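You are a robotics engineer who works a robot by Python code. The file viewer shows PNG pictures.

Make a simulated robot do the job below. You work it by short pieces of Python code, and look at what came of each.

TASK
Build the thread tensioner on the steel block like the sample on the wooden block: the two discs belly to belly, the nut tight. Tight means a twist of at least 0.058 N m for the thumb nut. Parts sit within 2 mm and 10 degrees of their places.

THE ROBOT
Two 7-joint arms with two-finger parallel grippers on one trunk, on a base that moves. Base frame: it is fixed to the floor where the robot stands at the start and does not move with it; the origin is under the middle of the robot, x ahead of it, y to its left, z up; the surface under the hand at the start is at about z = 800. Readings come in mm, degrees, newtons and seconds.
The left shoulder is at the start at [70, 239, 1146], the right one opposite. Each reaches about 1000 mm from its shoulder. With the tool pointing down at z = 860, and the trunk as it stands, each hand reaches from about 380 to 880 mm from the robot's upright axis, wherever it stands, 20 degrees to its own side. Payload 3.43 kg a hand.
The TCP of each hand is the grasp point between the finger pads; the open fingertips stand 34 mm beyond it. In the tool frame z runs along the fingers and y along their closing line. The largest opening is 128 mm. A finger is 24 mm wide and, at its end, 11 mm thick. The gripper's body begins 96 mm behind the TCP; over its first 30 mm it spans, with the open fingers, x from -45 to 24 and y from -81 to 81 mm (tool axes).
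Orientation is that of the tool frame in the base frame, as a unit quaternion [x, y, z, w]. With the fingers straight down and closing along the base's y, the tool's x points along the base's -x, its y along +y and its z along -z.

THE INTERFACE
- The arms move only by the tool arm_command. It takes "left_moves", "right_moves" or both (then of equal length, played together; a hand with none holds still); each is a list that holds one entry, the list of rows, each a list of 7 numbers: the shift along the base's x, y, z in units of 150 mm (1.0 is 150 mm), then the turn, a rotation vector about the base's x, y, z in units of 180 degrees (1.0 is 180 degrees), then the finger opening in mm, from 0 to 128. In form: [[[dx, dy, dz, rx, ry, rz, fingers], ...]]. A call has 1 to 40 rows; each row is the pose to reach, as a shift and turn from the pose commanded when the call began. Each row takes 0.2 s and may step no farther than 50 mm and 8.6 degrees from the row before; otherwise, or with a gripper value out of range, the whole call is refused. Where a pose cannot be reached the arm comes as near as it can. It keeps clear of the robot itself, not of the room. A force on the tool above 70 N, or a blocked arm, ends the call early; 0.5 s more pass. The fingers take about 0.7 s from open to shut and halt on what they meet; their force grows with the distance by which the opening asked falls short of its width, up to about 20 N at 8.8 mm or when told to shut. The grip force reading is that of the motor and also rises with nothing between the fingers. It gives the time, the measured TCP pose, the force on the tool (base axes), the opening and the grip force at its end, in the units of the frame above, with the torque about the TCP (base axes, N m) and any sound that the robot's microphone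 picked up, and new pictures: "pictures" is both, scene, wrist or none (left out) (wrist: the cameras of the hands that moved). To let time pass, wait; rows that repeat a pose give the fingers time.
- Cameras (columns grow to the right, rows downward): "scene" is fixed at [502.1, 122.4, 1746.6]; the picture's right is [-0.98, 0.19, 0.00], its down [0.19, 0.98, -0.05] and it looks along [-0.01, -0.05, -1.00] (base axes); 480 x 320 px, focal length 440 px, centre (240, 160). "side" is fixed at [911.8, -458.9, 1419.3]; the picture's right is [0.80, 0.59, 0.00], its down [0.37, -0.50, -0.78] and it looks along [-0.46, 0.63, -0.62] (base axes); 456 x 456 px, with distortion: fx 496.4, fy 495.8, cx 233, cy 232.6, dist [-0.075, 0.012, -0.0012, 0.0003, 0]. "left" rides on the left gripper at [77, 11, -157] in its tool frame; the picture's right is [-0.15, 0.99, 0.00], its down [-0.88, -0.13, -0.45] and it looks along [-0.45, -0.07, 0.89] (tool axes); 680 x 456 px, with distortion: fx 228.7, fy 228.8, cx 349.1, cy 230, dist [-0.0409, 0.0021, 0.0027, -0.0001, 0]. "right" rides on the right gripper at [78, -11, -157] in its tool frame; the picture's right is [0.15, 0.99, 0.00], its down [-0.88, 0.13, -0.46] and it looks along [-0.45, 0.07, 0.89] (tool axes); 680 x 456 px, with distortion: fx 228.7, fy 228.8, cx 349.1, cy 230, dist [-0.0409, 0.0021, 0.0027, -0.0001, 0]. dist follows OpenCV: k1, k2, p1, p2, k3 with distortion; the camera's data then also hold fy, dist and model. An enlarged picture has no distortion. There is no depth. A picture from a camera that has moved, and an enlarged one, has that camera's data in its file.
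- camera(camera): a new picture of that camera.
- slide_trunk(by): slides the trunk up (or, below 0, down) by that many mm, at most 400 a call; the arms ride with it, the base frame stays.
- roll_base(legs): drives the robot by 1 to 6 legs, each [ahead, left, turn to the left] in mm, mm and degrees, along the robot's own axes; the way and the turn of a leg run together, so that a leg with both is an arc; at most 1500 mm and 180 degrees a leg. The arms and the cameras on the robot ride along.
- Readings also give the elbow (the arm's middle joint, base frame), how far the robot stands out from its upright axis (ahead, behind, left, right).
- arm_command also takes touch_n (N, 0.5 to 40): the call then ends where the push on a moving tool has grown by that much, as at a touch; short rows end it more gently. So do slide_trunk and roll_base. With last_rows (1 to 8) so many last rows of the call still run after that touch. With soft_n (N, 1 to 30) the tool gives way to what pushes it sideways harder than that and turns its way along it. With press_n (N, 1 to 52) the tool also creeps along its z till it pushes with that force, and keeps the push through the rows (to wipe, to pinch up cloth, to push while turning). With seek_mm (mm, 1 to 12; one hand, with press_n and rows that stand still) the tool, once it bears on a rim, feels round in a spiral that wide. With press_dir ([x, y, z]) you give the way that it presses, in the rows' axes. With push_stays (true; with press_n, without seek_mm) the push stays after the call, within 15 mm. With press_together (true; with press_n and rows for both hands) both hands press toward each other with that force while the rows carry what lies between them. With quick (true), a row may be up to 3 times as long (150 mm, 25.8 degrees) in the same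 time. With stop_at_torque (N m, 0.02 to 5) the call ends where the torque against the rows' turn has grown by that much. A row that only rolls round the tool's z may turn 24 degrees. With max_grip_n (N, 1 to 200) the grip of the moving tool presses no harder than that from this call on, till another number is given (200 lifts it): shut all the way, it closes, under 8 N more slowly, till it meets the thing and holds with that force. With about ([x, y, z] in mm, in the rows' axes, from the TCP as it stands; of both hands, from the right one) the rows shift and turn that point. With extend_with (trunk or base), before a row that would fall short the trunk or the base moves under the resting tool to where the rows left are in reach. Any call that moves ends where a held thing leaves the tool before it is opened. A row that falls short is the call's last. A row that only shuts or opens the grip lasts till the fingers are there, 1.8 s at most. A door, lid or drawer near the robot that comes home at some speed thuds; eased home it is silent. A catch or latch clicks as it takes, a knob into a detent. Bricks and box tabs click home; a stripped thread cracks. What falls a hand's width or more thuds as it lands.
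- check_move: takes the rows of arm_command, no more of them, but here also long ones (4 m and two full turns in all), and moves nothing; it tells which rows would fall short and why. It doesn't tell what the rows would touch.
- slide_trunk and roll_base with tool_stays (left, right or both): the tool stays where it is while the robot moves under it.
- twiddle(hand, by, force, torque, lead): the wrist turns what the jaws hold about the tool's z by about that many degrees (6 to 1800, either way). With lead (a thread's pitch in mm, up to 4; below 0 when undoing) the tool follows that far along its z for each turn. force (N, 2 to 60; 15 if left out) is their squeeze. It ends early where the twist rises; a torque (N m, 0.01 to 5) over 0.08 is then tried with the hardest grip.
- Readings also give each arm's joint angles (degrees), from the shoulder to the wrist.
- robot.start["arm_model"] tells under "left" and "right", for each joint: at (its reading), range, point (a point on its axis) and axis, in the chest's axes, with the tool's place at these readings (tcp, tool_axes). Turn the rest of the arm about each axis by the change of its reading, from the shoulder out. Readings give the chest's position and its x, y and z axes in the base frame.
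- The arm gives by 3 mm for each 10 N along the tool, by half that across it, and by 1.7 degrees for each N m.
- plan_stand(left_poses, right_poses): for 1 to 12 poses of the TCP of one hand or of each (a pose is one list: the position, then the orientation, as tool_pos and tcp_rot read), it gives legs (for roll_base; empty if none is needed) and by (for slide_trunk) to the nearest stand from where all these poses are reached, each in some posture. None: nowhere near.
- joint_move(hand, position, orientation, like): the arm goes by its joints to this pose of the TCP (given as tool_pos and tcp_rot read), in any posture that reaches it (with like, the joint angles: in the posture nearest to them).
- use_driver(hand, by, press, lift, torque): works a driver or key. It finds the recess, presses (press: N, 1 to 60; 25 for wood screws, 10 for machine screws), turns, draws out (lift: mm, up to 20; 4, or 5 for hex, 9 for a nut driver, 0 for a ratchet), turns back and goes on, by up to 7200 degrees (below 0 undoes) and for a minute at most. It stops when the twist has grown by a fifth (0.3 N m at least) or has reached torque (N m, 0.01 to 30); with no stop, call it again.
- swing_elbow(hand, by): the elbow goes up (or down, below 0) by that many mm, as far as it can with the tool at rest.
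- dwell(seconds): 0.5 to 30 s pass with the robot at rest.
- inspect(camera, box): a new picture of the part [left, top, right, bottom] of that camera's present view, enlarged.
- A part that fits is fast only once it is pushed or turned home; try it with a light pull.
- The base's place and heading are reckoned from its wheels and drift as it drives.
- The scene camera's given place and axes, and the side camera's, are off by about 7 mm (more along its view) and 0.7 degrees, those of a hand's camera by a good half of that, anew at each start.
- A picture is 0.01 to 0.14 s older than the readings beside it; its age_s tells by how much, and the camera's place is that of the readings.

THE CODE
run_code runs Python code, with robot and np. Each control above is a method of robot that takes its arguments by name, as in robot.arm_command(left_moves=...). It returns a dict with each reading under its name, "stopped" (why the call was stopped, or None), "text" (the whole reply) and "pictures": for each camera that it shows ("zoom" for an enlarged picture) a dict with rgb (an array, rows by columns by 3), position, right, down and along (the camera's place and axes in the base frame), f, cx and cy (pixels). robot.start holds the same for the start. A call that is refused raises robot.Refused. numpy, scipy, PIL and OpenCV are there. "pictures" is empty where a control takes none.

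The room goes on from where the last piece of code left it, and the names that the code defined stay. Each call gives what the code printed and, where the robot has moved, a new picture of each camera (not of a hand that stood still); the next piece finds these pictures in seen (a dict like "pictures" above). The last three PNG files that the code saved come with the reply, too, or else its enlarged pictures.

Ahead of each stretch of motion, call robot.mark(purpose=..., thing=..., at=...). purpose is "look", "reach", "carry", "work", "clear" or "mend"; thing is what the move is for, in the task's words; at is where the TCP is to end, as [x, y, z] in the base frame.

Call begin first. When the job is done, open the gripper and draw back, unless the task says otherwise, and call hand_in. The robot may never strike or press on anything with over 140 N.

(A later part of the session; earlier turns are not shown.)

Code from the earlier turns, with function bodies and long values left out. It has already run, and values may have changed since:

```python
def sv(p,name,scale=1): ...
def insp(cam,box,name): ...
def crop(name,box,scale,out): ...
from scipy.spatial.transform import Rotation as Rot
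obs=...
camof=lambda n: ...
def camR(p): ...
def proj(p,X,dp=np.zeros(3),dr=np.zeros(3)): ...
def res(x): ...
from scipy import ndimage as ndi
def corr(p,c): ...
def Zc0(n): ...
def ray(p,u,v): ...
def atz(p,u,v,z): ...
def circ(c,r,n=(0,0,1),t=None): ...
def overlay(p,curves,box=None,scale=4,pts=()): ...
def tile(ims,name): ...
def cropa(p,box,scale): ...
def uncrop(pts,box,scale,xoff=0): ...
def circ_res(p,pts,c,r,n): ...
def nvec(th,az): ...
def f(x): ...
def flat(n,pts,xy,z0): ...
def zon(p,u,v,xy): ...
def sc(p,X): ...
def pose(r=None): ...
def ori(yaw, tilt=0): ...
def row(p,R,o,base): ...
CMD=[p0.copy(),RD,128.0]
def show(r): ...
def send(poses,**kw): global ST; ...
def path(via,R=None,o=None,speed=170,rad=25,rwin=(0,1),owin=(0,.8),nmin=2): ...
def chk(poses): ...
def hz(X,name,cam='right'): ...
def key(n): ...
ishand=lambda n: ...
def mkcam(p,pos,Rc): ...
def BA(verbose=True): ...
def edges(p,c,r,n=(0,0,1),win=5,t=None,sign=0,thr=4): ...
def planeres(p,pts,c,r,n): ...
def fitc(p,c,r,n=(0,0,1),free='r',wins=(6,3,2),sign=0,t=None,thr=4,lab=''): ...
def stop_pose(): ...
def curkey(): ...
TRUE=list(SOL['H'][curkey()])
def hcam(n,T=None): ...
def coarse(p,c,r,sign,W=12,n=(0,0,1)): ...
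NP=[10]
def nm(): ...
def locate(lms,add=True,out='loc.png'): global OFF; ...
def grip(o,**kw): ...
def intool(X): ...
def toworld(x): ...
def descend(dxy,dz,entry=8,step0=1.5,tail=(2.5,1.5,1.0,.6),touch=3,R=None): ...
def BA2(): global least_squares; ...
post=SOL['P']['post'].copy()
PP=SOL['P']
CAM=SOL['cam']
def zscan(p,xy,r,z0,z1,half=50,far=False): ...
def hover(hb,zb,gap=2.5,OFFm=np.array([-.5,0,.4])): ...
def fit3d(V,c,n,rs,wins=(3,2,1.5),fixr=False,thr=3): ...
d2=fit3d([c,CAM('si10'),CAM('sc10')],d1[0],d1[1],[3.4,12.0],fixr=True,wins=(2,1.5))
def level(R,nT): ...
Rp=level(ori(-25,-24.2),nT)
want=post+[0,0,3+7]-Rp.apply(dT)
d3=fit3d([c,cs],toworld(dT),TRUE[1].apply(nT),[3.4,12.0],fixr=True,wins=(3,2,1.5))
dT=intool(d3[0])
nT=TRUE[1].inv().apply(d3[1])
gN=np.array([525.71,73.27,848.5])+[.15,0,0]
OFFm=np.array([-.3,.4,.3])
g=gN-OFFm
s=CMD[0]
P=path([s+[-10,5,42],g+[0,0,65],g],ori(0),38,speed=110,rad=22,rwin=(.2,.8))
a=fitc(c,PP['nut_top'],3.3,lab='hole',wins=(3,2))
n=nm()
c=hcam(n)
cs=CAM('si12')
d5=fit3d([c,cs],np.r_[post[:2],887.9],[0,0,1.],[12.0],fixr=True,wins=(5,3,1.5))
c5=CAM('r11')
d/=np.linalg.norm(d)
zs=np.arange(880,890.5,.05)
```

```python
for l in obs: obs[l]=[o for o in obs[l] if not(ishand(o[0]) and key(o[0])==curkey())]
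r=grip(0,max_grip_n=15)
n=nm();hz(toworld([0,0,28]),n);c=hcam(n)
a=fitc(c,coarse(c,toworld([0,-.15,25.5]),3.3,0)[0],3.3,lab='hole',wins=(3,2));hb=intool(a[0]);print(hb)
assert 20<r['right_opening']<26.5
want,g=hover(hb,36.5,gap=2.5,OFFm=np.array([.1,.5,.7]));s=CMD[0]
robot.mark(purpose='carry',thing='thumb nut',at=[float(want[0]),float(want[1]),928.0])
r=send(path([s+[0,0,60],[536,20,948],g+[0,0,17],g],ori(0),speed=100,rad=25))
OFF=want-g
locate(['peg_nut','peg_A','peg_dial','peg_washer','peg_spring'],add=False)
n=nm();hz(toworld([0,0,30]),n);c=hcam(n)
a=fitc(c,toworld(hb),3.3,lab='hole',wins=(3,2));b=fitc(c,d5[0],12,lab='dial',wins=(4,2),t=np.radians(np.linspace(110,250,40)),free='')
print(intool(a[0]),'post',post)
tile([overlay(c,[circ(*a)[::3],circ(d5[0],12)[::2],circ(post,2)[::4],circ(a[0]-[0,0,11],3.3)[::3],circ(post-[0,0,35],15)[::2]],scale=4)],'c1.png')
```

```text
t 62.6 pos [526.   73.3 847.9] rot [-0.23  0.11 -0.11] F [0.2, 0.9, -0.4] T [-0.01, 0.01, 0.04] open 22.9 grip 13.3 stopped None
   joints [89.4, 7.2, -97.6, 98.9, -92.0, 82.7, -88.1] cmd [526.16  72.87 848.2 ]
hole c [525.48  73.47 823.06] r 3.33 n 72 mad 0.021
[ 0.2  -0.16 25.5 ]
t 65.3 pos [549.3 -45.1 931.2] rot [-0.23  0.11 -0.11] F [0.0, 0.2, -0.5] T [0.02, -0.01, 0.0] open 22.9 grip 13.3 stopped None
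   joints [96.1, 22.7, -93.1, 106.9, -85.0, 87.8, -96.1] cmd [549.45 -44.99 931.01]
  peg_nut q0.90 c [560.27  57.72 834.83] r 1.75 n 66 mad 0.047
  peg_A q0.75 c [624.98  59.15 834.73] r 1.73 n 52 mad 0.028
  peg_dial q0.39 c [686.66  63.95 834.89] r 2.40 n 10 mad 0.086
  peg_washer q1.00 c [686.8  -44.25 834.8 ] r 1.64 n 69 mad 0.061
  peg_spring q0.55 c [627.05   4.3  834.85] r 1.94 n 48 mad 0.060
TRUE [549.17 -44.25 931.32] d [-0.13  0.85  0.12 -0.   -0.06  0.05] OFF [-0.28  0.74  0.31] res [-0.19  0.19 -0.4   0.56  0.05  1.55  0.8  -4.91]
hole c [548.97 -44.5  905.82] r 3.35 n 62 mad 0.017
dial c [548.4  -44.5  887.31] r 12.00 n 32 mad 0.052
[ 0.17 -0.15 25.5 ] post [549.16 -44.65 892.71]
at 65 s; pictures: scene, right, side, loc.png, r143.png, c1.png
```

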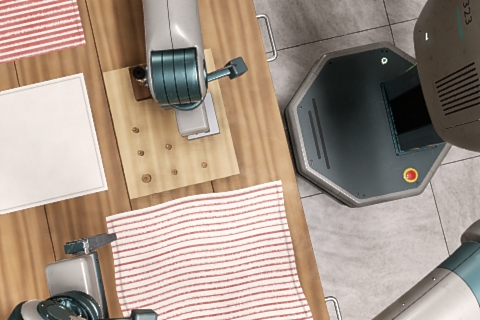

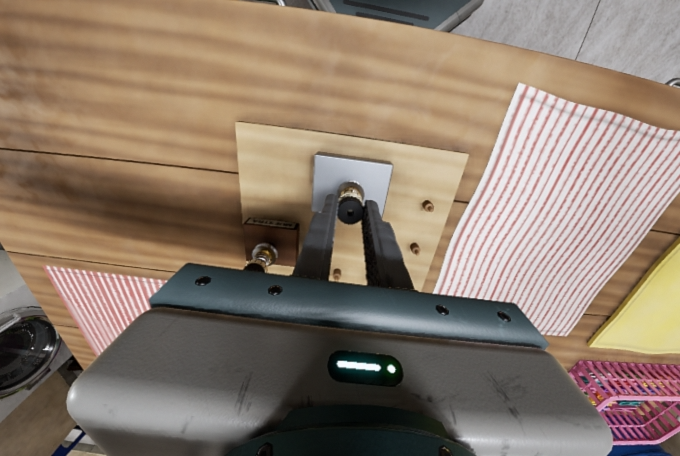

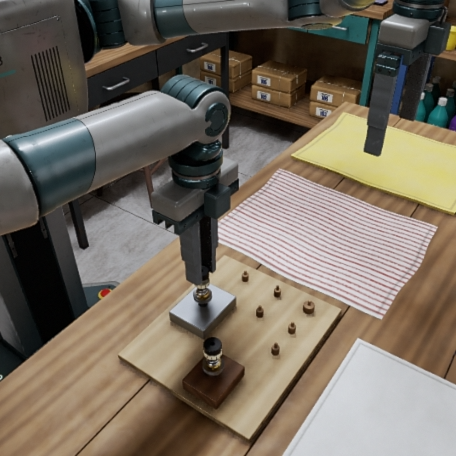

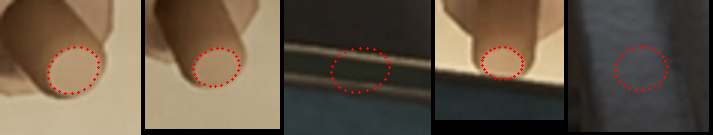

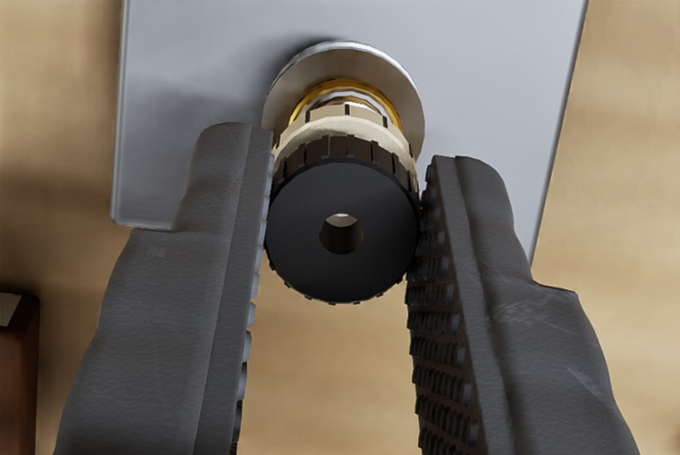

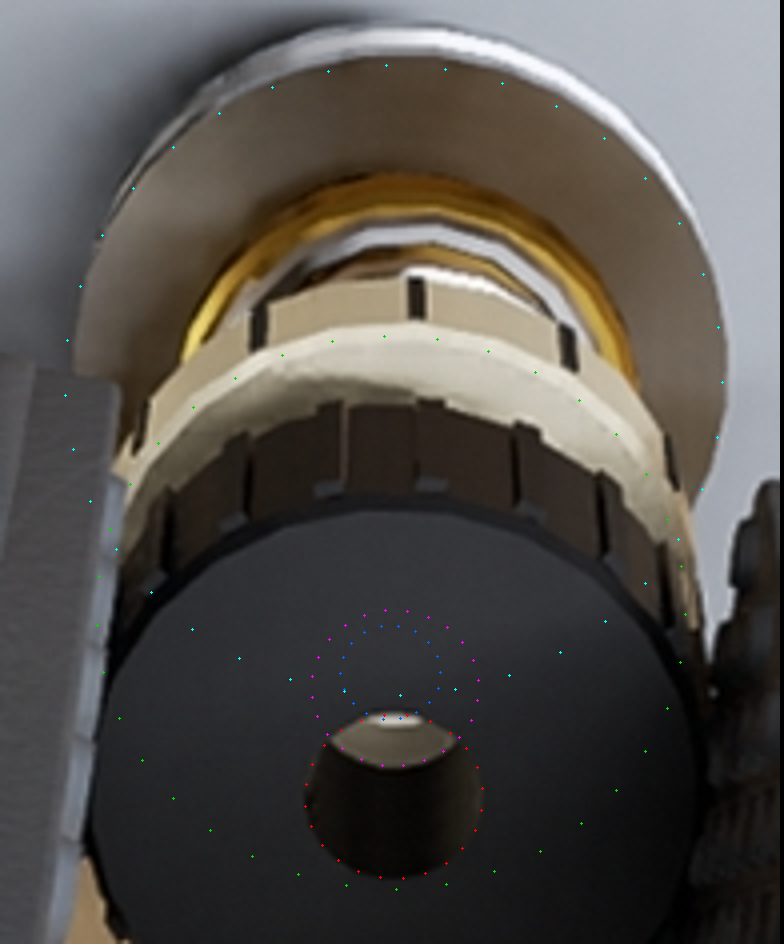

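```python
s=CMD[0].copy();Csave=s.copy()
r=send([(s+[.1,0,-z],CMD[1],0) for z in np.r_[1,np.arange(1.6,6.1,.45)]],touch_n=3)
locate(['peg_nut','peg_A'],add=False)
n=nm();hz(toworld([0,0,30]),n);c=hcam(n)
a=fitc(c,toworld(hb),3.3,lab='hole',wins=(3,2));print(intool(a[0]))
hz(post,'si12','side')
tile([overlay(c,[circ(*a)[::3],circ(d5[0],12)[::2],circ(post,2)[::4],circ(a[0]-[0,0,11],3.3)[::3],circ(post-[0,0,35],15)[::2]],scale=4)],'c1.png')
```

```text
time: 67.5
left_tool_pos: [709.0, 223.7, 1106.9]
left_tcp_rot: [0.0, 1.0, -0.001, 0.0]
left_ft_force: [-0.2, -0.1, 0.6]
left_wrist_torque: [-0.01, 0.0, 0.0]
left_opening: 128.0
left_grip_force: 0.1
left_joint angles: [97.1, 27.2, -67.9, 70.3, 87.3, -115.8, 43.6]
left_elbow: [461.2, 410.6, 1200.9]
right_tool_pos: [549.1, -44.8, 927.5]
right_tcp_rot: [0.001, 1.0, -0.002, 0.0]
right_ft_force: [0.4, 2.9, -1.1]
right_wrist_torque: [0.04, -0.05, 0.02]
right_opening: 22.9
right_grip_force: 13.4
right_joint angles: [95.8, 22.8, -93.3, 107.0, -85.5, 87.6, -96.0]
right_elbow: [478.0, -373.7, 1179.3]
right joints allow a turn about the tool's z of: [270.0, -70.0]
trunk travel left (down, up): [-620.0, 320.0]
robot x, y, heading: [1.1, -2.3, 0.1]
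stands out: [767.0, 299.0, 495.0, 438.0]
chest position: [5.7, 0.8, 1139.8]
chest axes: [[1.0, 0.0, -0.005], [0.0, 1.0, -0.0006], [0.005, 0.0006, 1.0]]
stopped in row 8 (right hand): the force on the tool changed by as much as was asked; the commanded pose now lies on the row's line, as far along as the tool got
t 67.5 pos [549.1 -44.8 927.5] rot [-0.23  0.   -0.11] F [0.4, 2.9, -1.1] T [0.04, -0.05, 0.02] open 22.9 grip 13.4 stopped stopped in row 8 (right hand): the force on the tool changed by as much as was asked; the commanded pose now lies on the row's line, as far along as the tool got
   joints [95.8, 22.8, -93.3, 107.0, -85.5, 87.6, -96.0] cmd [549.1 -44.8 927.5]
  peg_nut q0.87 c [559.93  57.66 834.83] r 1.75 n 64 mad 0.049
  peg_A q0.74 c [624.78  59.08 834.73] r 1.75 n 51 mad 0.025
TRUE [549.18 -44.29 927.49] d [ 0.08  0.51 -0.01  0.02 -0.    0.03] OFF [ 0.08  0.51 -0.01] res [-0.21  0.23  0.37 -0.21]
hole c [548.94 -44.54 902.  ] r 3.33 n 72 mad 0.015
[ 0.24 -0.16 25.5 ]
at 68 s; pictures: scene, right, side, r146.png, si12.png, c1.png
```

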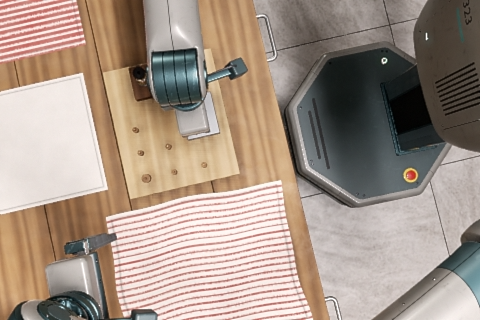

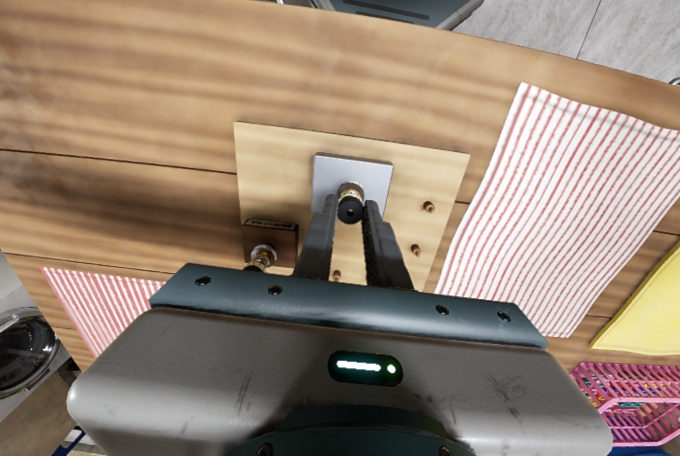

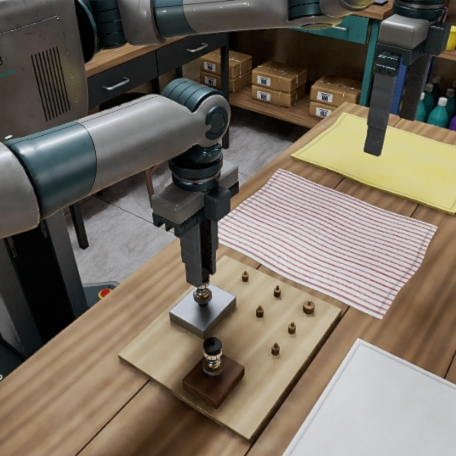

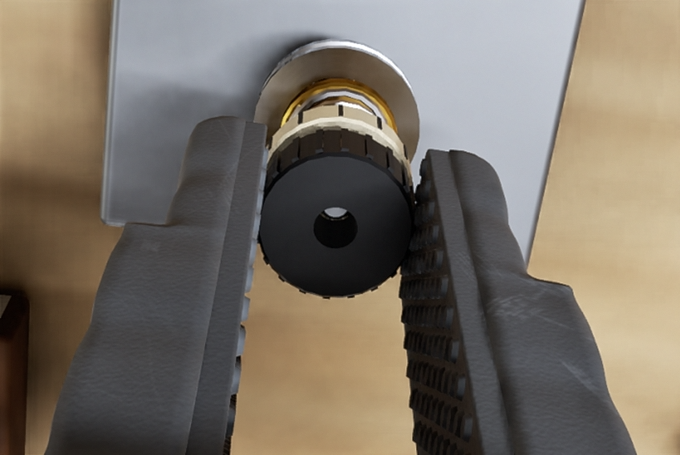

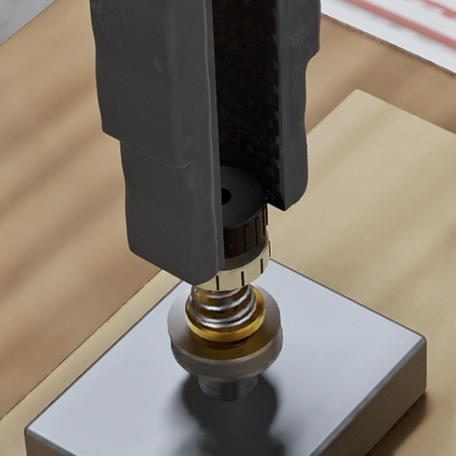

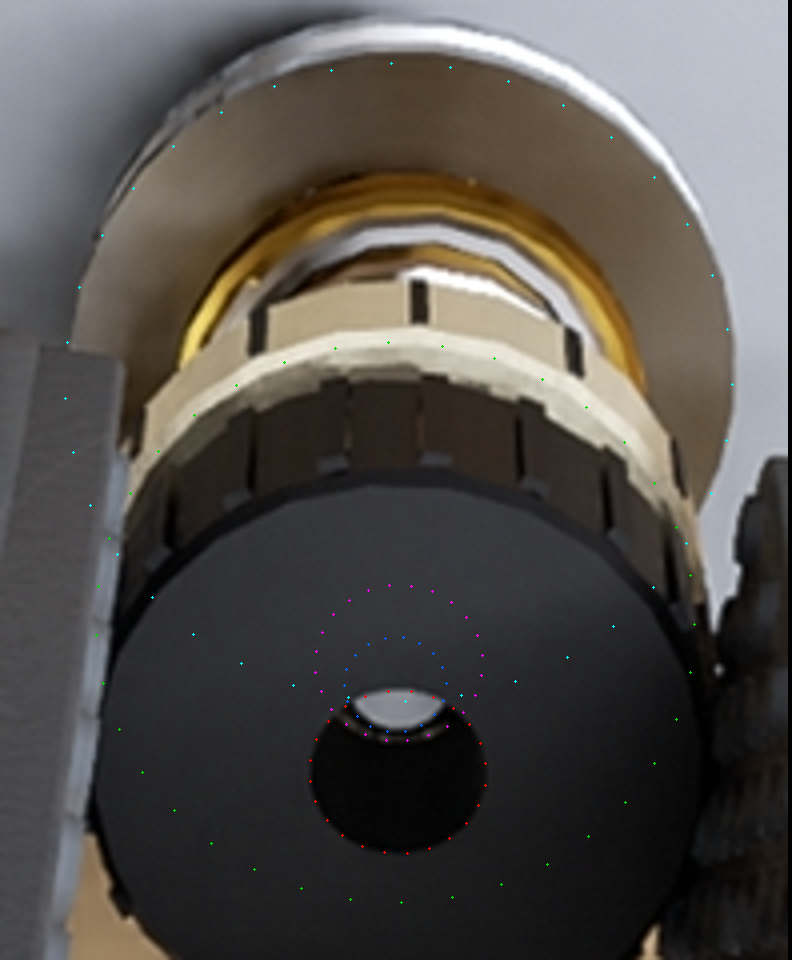

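```python
robot.mark(purpose='work',thing='thumb nut',at=[549.2,-44.5,924.0])
s=CMD[0].copy();R0=CMD[1]
angs=[6,18,36,56,76,96,116,136,154,168,176]
r=send([(s+[0,.3,0],Rot.from_euler('z',-a_,degrees=True)*R0,0) for a_ in angs],press_n=3,stop_at_torque=0.1)
def nutz(name='si12'):
    hz(post,name,'side');cs=CAM(name);return cs
cs=nutz();TRUE[:]=pose()
n=nm();hz(toworld([0,0,30]),n)
```

```text
time: 70.5
left_tool_pos: [708.9, 223.6, 1107.0]
left_tcp_rot: [0.0, 1.0, -0.001, 0.0]
left_ft_force: [0.6, 0.1, 0.7]
left_wrist_torque: [0.03, 0.0, 0.03]
left_opening: 128.0
left_grip_force: 0.0
left_joint angles: [97.1, 27.2, -68.0, 70.2, 87.3, -115.8, 43.6]
left_elbow: [461.2, 410.6, 1200.9]
right_tool_pos: [549.3, -45.0, 927.0]
right_tcp_rot: [0.999, 0.035, -0.002, 0.001]
right_ft_force: [0.5, 0.9, 2.4]
right_wrist_torque: [0.09, -0.02, 0.05]
right_opening: 22.9
right_grip_force: 13.7
right_joint angles: [97.6, 22.8, -95.7, 107.0, -84.3, 85.1, 79.6]
right_elbow: [477.4, -374.5, 1189.7]
right joints allow a turn about the tool's z of: [90.0, -250.0]
trunk travel left (down, up): [-620.0, 320.0]
robot x, y, heading: [1.1, -2.3, 0.1]
stands out: [767.0, 299.0, 495.0, 440.0]
chest position: [5.4, 0.7, 1139.8]
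chest axes: [[1.0, 0.0, -0.0047], [0.0, 1.0, -0.0005], [0.0047, 0.0005, 1.0]]
t 70.5 pos [549.3 -45.  927. ] rot [  -0.35   -0.18 -175.99] F [0.5, 0.9, 2.4] T [0.09, -0.02, 0.05] open 22.9 grip 13.7 stopped None
   joints [97.6, 22.8, -95.7, 107.0, -84.3, 85.1, 79.6] cmd [549.3 -45.  927. ]
at 71 s; pictures: scene, right, side, si12.png, r147.png
```

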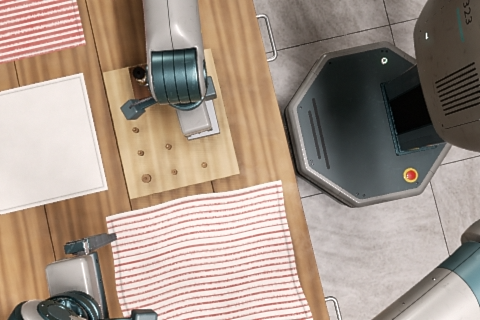

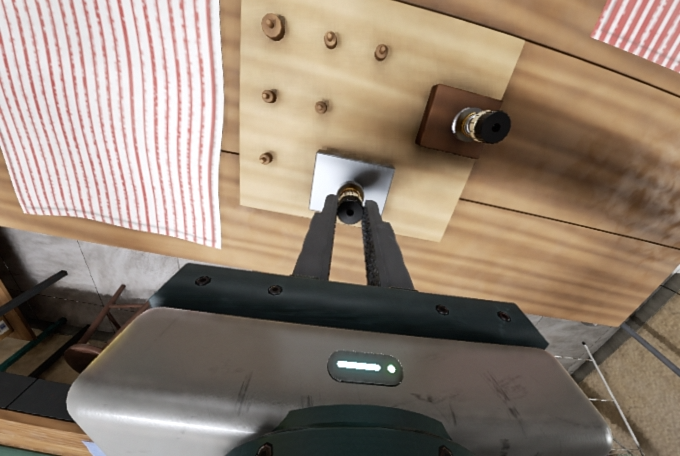

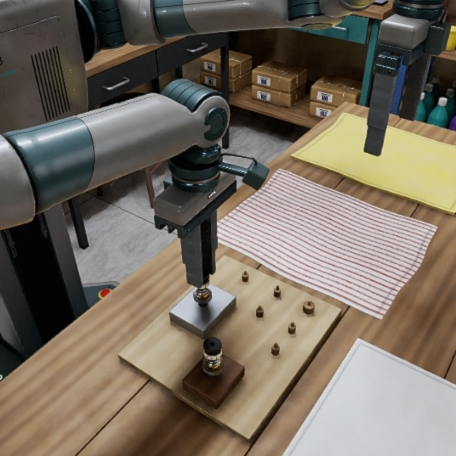

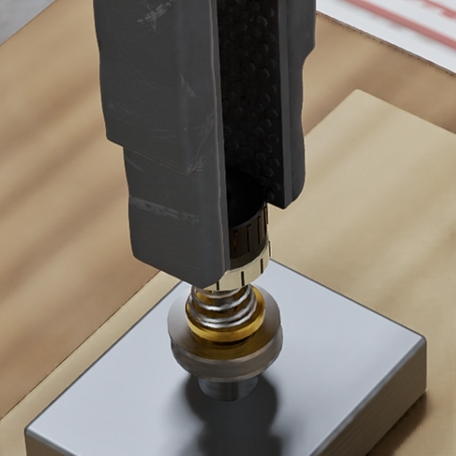

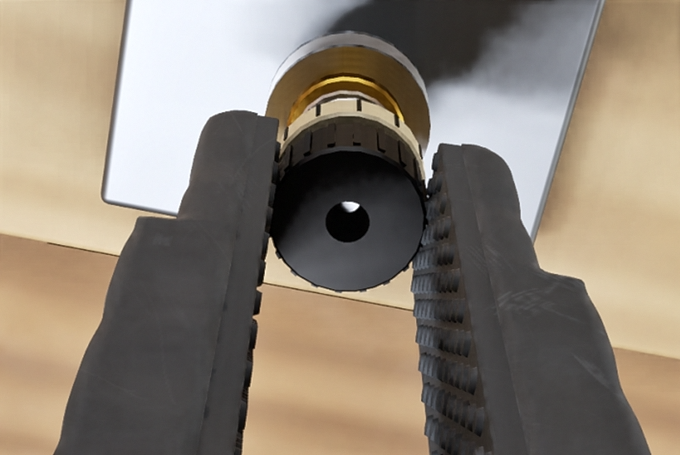

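```python
r=robot.twiddle(hand='right',by=1500,force=13,torque=0.08,lead=1.0);ST=r
print(r['text'])
CMD[:]=[pose()[0],pose()[1],r['right_opening']];OFF=np.zeros(3);TRUE[:]=pose()
cs=nutz();n=nm();hz(toworld([0,0,30]),n)
```

```text
time: 134.1
left_tool_pos: [708.9, 223.3, 1107.1]
left_tcp_rot: [0.0, 1.0, -0.001, 0.0]
left_ft_force: [-0.2, -0.5, 0.1]
left_mean force: [0.07, -0.17, 0.05]
left_wrist_torque: [0.01, 0.01, -0.02]
left_opening: 128.0
left_grip_force: 0.0
left_joint angles: [97.1, 27.2, -67.9, 70.3, 87.3, -115.8, 43.6]
left_elbow: [461.2, 410.6, 1200.9]
right_tool_pos: [549.3, -43.5, 924.2]
right_tcp_rot: [0.441, 0.898, -0.004, -0.003]
right_ft_force: [0.7, -0.8, -0.5]
right_mean force: [0.32, 0.59, -0.29]
right_wrist_torque: [0.0, 0.0, -0.03]
right_opening: 36.4
right_grip_force: 0.0
right_joint angles: [84.5, 22.1, -79.2, 106.6, -92.2, 100.1, -43.8]
right_elbow: [478.3, -368.7, 1106.3]
trunk travel left (down, up): [-620.0, 320.0]
robot x, y, heading: [1.1, -2.3, 0.1]
stands out: [767.0, 299.0, 495.0, 438.0]
chest position: [5.5, 0.5, 1140.0]
chest axes: [[1.0, -0.0001, -0.0048], [0.0001, 1.0, -0.0004], [0.0048, 0.0004, 1.0]]
fingers rolled: 1376.0
strokes: 10
stopped: the twist at the wrist rose to the torque asked for
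at 134 s; pictures: scene, right, side, si12.png, r148.png
```

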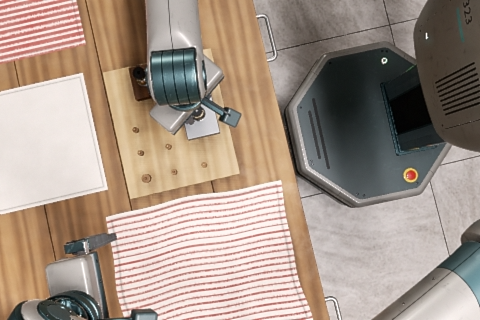

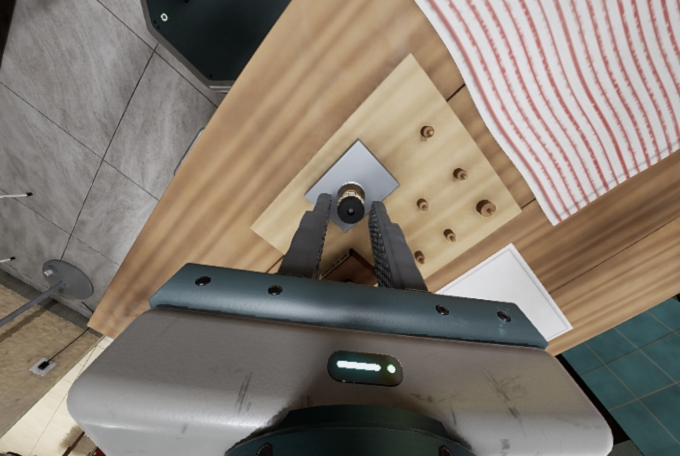

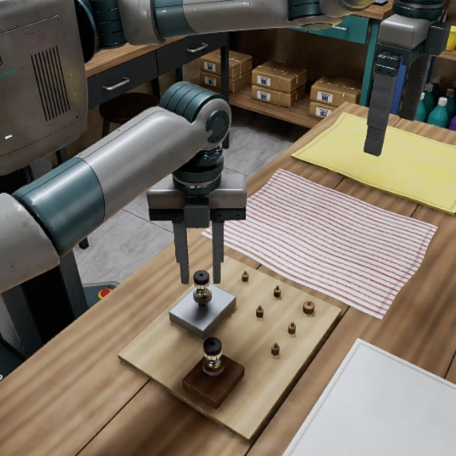

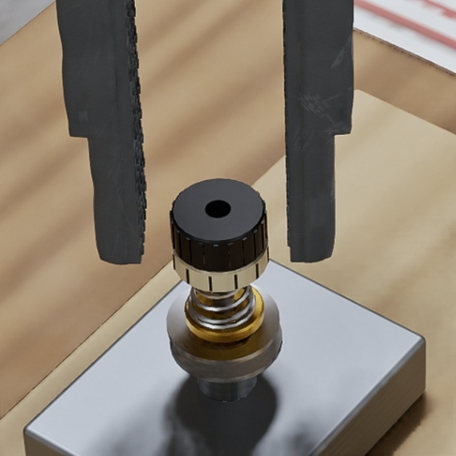

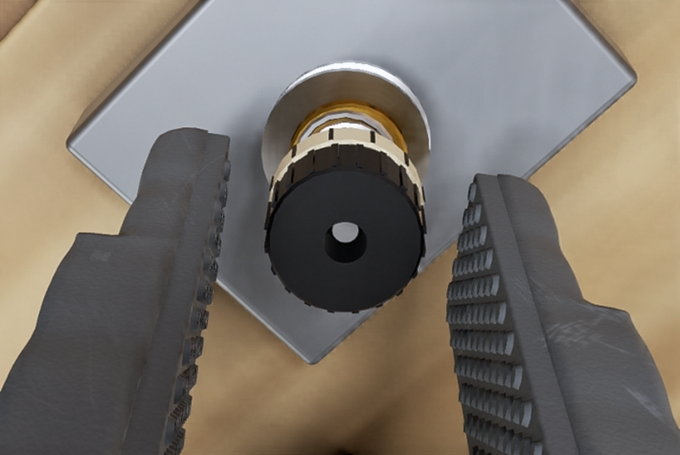

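```python
n148='r148'
locate(['peg_nut','peg_A','peg_dial','peg_B','peg_spring'],add=False)
c=hcam(n148);cs=CAM('si12')
top=fit3d([c,cs],np.r_[post[:2],898.6],[0,0,1.],[3.3],fixr=True,wins=(4,2,1.5),thr=1.5)
hz(PP['sample_top']-[0,0,20],'si13','side');c2=CAM('si13')
a=fitc(c2,PP['sample_top'],3.3,lab='sample hole',wins=(3,2));b=fitc(cs,np.r_[post[:2],898.94],3.3,lab='built hole',wins=(3,2))
print(PP['sample_top'],post)
def model(xy):return [circ(np.r_[xy,z],r_)[::3] for z,r_ in((898.94,3.3),(898.94,11.5),(887.9,12),(881.4,12.5),(862.3,10.5),(857.7,15),(849.6,15))]
tile([overlay(cs,model(post[:2]),scale=4),overlay(c2,model(PP['sample_top'][:2]),scale=3.45)],'c1.png')
```

```text
peg_nut q1.00 c [560.15  60.19 834.83] r 1.82 n 72 mad 0.001
  peg_A q0.95 c [625.    61.56 834.73] r 1.75 n 72 mad 0.038
  peg_dial q0.77 c [684.9   62.86 834.89] r 1.76 n 58 mad 0.025
  peg_B q0.74 c [686.11   8.02 834.76] r 1.74 n 53 mad 0.028
  peg_spring q0.99 c [626.16   6.7  834.85] r 1.76 n 72 mad 0.026
TRUE [549.37 -45.32 923.9 ] d [ 0.07 -1.82 -0.3  -0.04  0.02  0.04] OFF [ 0.07 -1.82 -0.3 ] res [-0.48  0.24  0.53 -0.12 -0.02 -0.13 -0.24 -0.48  0.04  0.6 ]
c [548.89 -44.85 897.88] tilt 0.7 az 154.4 r [3.3] mad 0.0577882154591256
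sample hole c [ 644.19 -139.41  898.94] r 3.31 n 72 mad 0.014
built hole c [549.57 -45.73 898.94] r 3.27 n 72 mad 0.011
[ 644.37 -139.26  898.94] [549.16 -44.65 892.71]
at 134 s; pictures: loc.png, si13.png, c1.png
```

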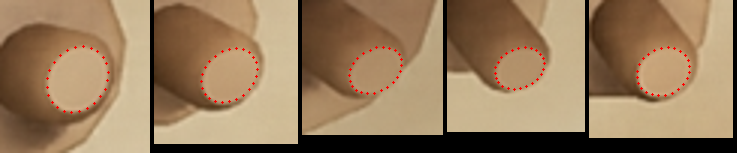

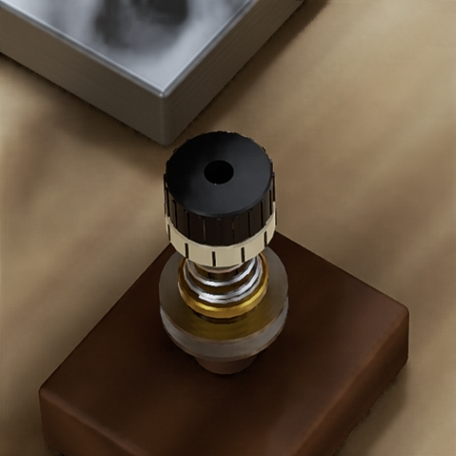

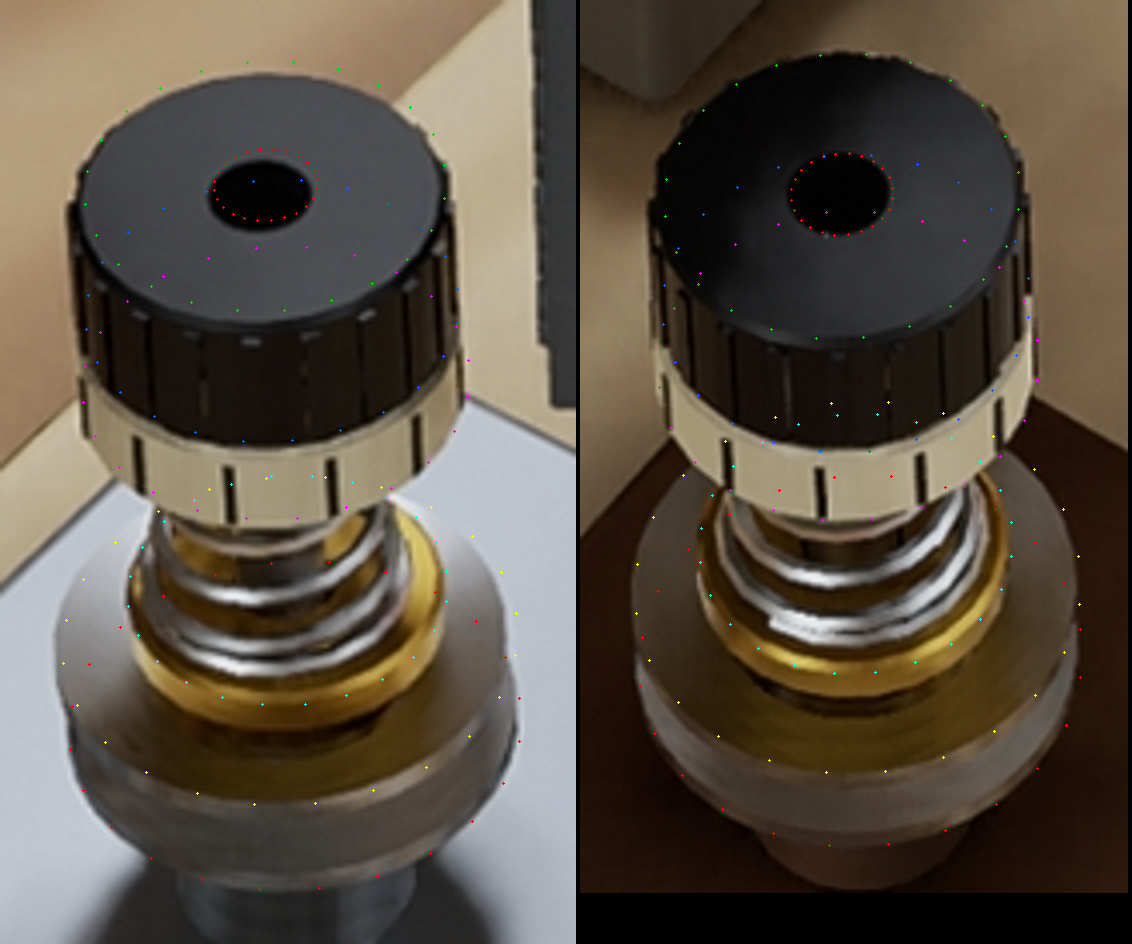

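```python
s=CMD[0];g=s+[-35,-40,140]
robot.mark(purpose='clear',thing='thread tensioner',at=g.tolist())
P=path([s+[0,0,60],g],CMD[1],90,speed=130,rad=30,owin=(.1,.9));chk(P)
r=send(P)
hz(post-[0,0,20],'si14','side');cs=CAM('si14')
b=fitc(cs,np.r_[post[:2],897.9],3.3,lab='built hole',wins=(3,2))
insp('side',[160,245,340,425],'si15');
```

```text
every row is in reach
t 135.7 pos [ 513.4  -84.  1063.3] rot [ -0.36   0.12 -52.1 ] F [0.3, -1.0, -0.2] T [0.02, 0.01, -0.02] open 90.0 grip 0.0 stopped None
   joints [102.7, 27.7, -80.0, 110.8, -73.5, 100.7, -42.1] cmd [ 514.3  -83.5 1064.2]
built hole c [548.96 -44.9  897.9 ] r 3.26 n 72 mad 0.017
si15 (456, 456, 3) {'position': array([ 911.8, -458.9, 1419.3]), 'right': array([0.8 , 0.59, 0.  ]), 'down': array([ 0.37, -0.5 , -0.78]), 'along': array([-0.46,  0.63, -0.62]), 'f': 1234.1, 'cx': 185.0, 'cy': -30.8, 'age_s': 0.08}
at 136 s; pictures: scene, right, side, si14.png, si15.png
```

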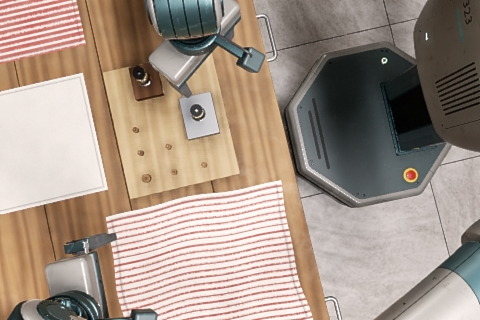

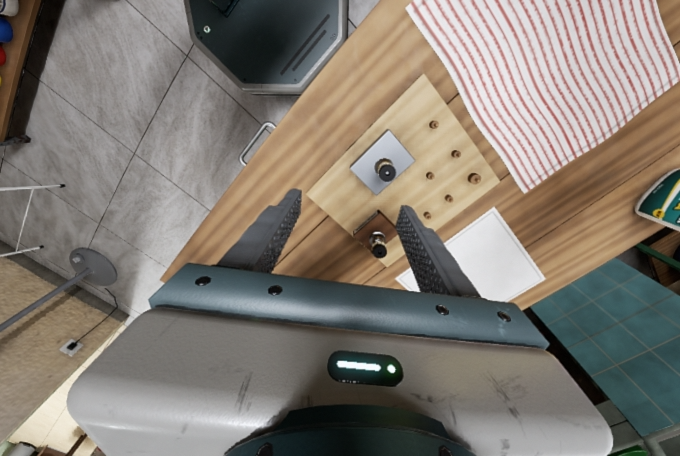

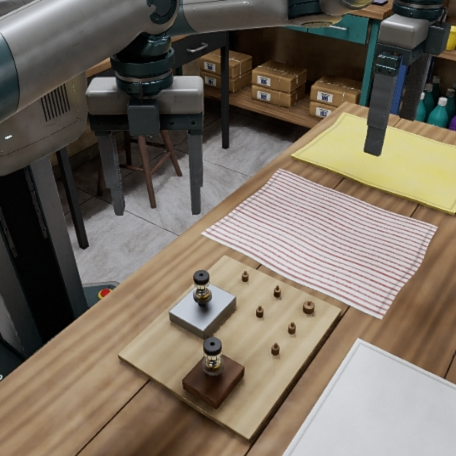

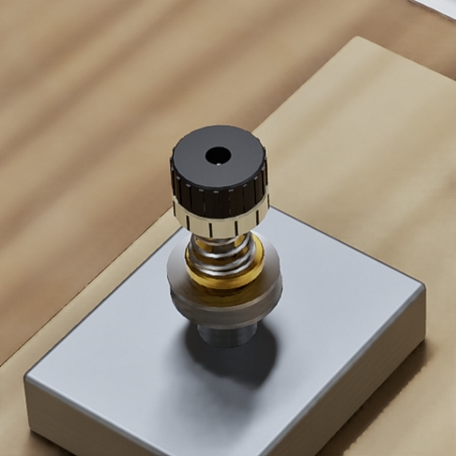

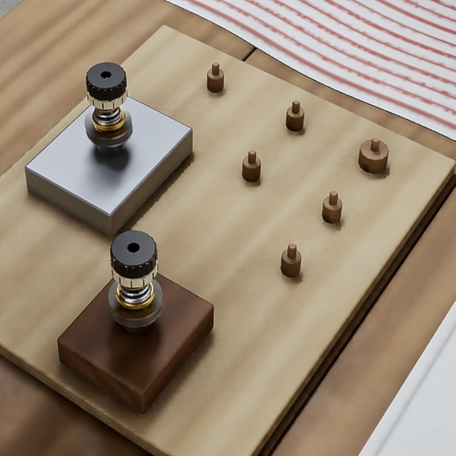

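Request:
hand_in()

```text
Handed in.
```

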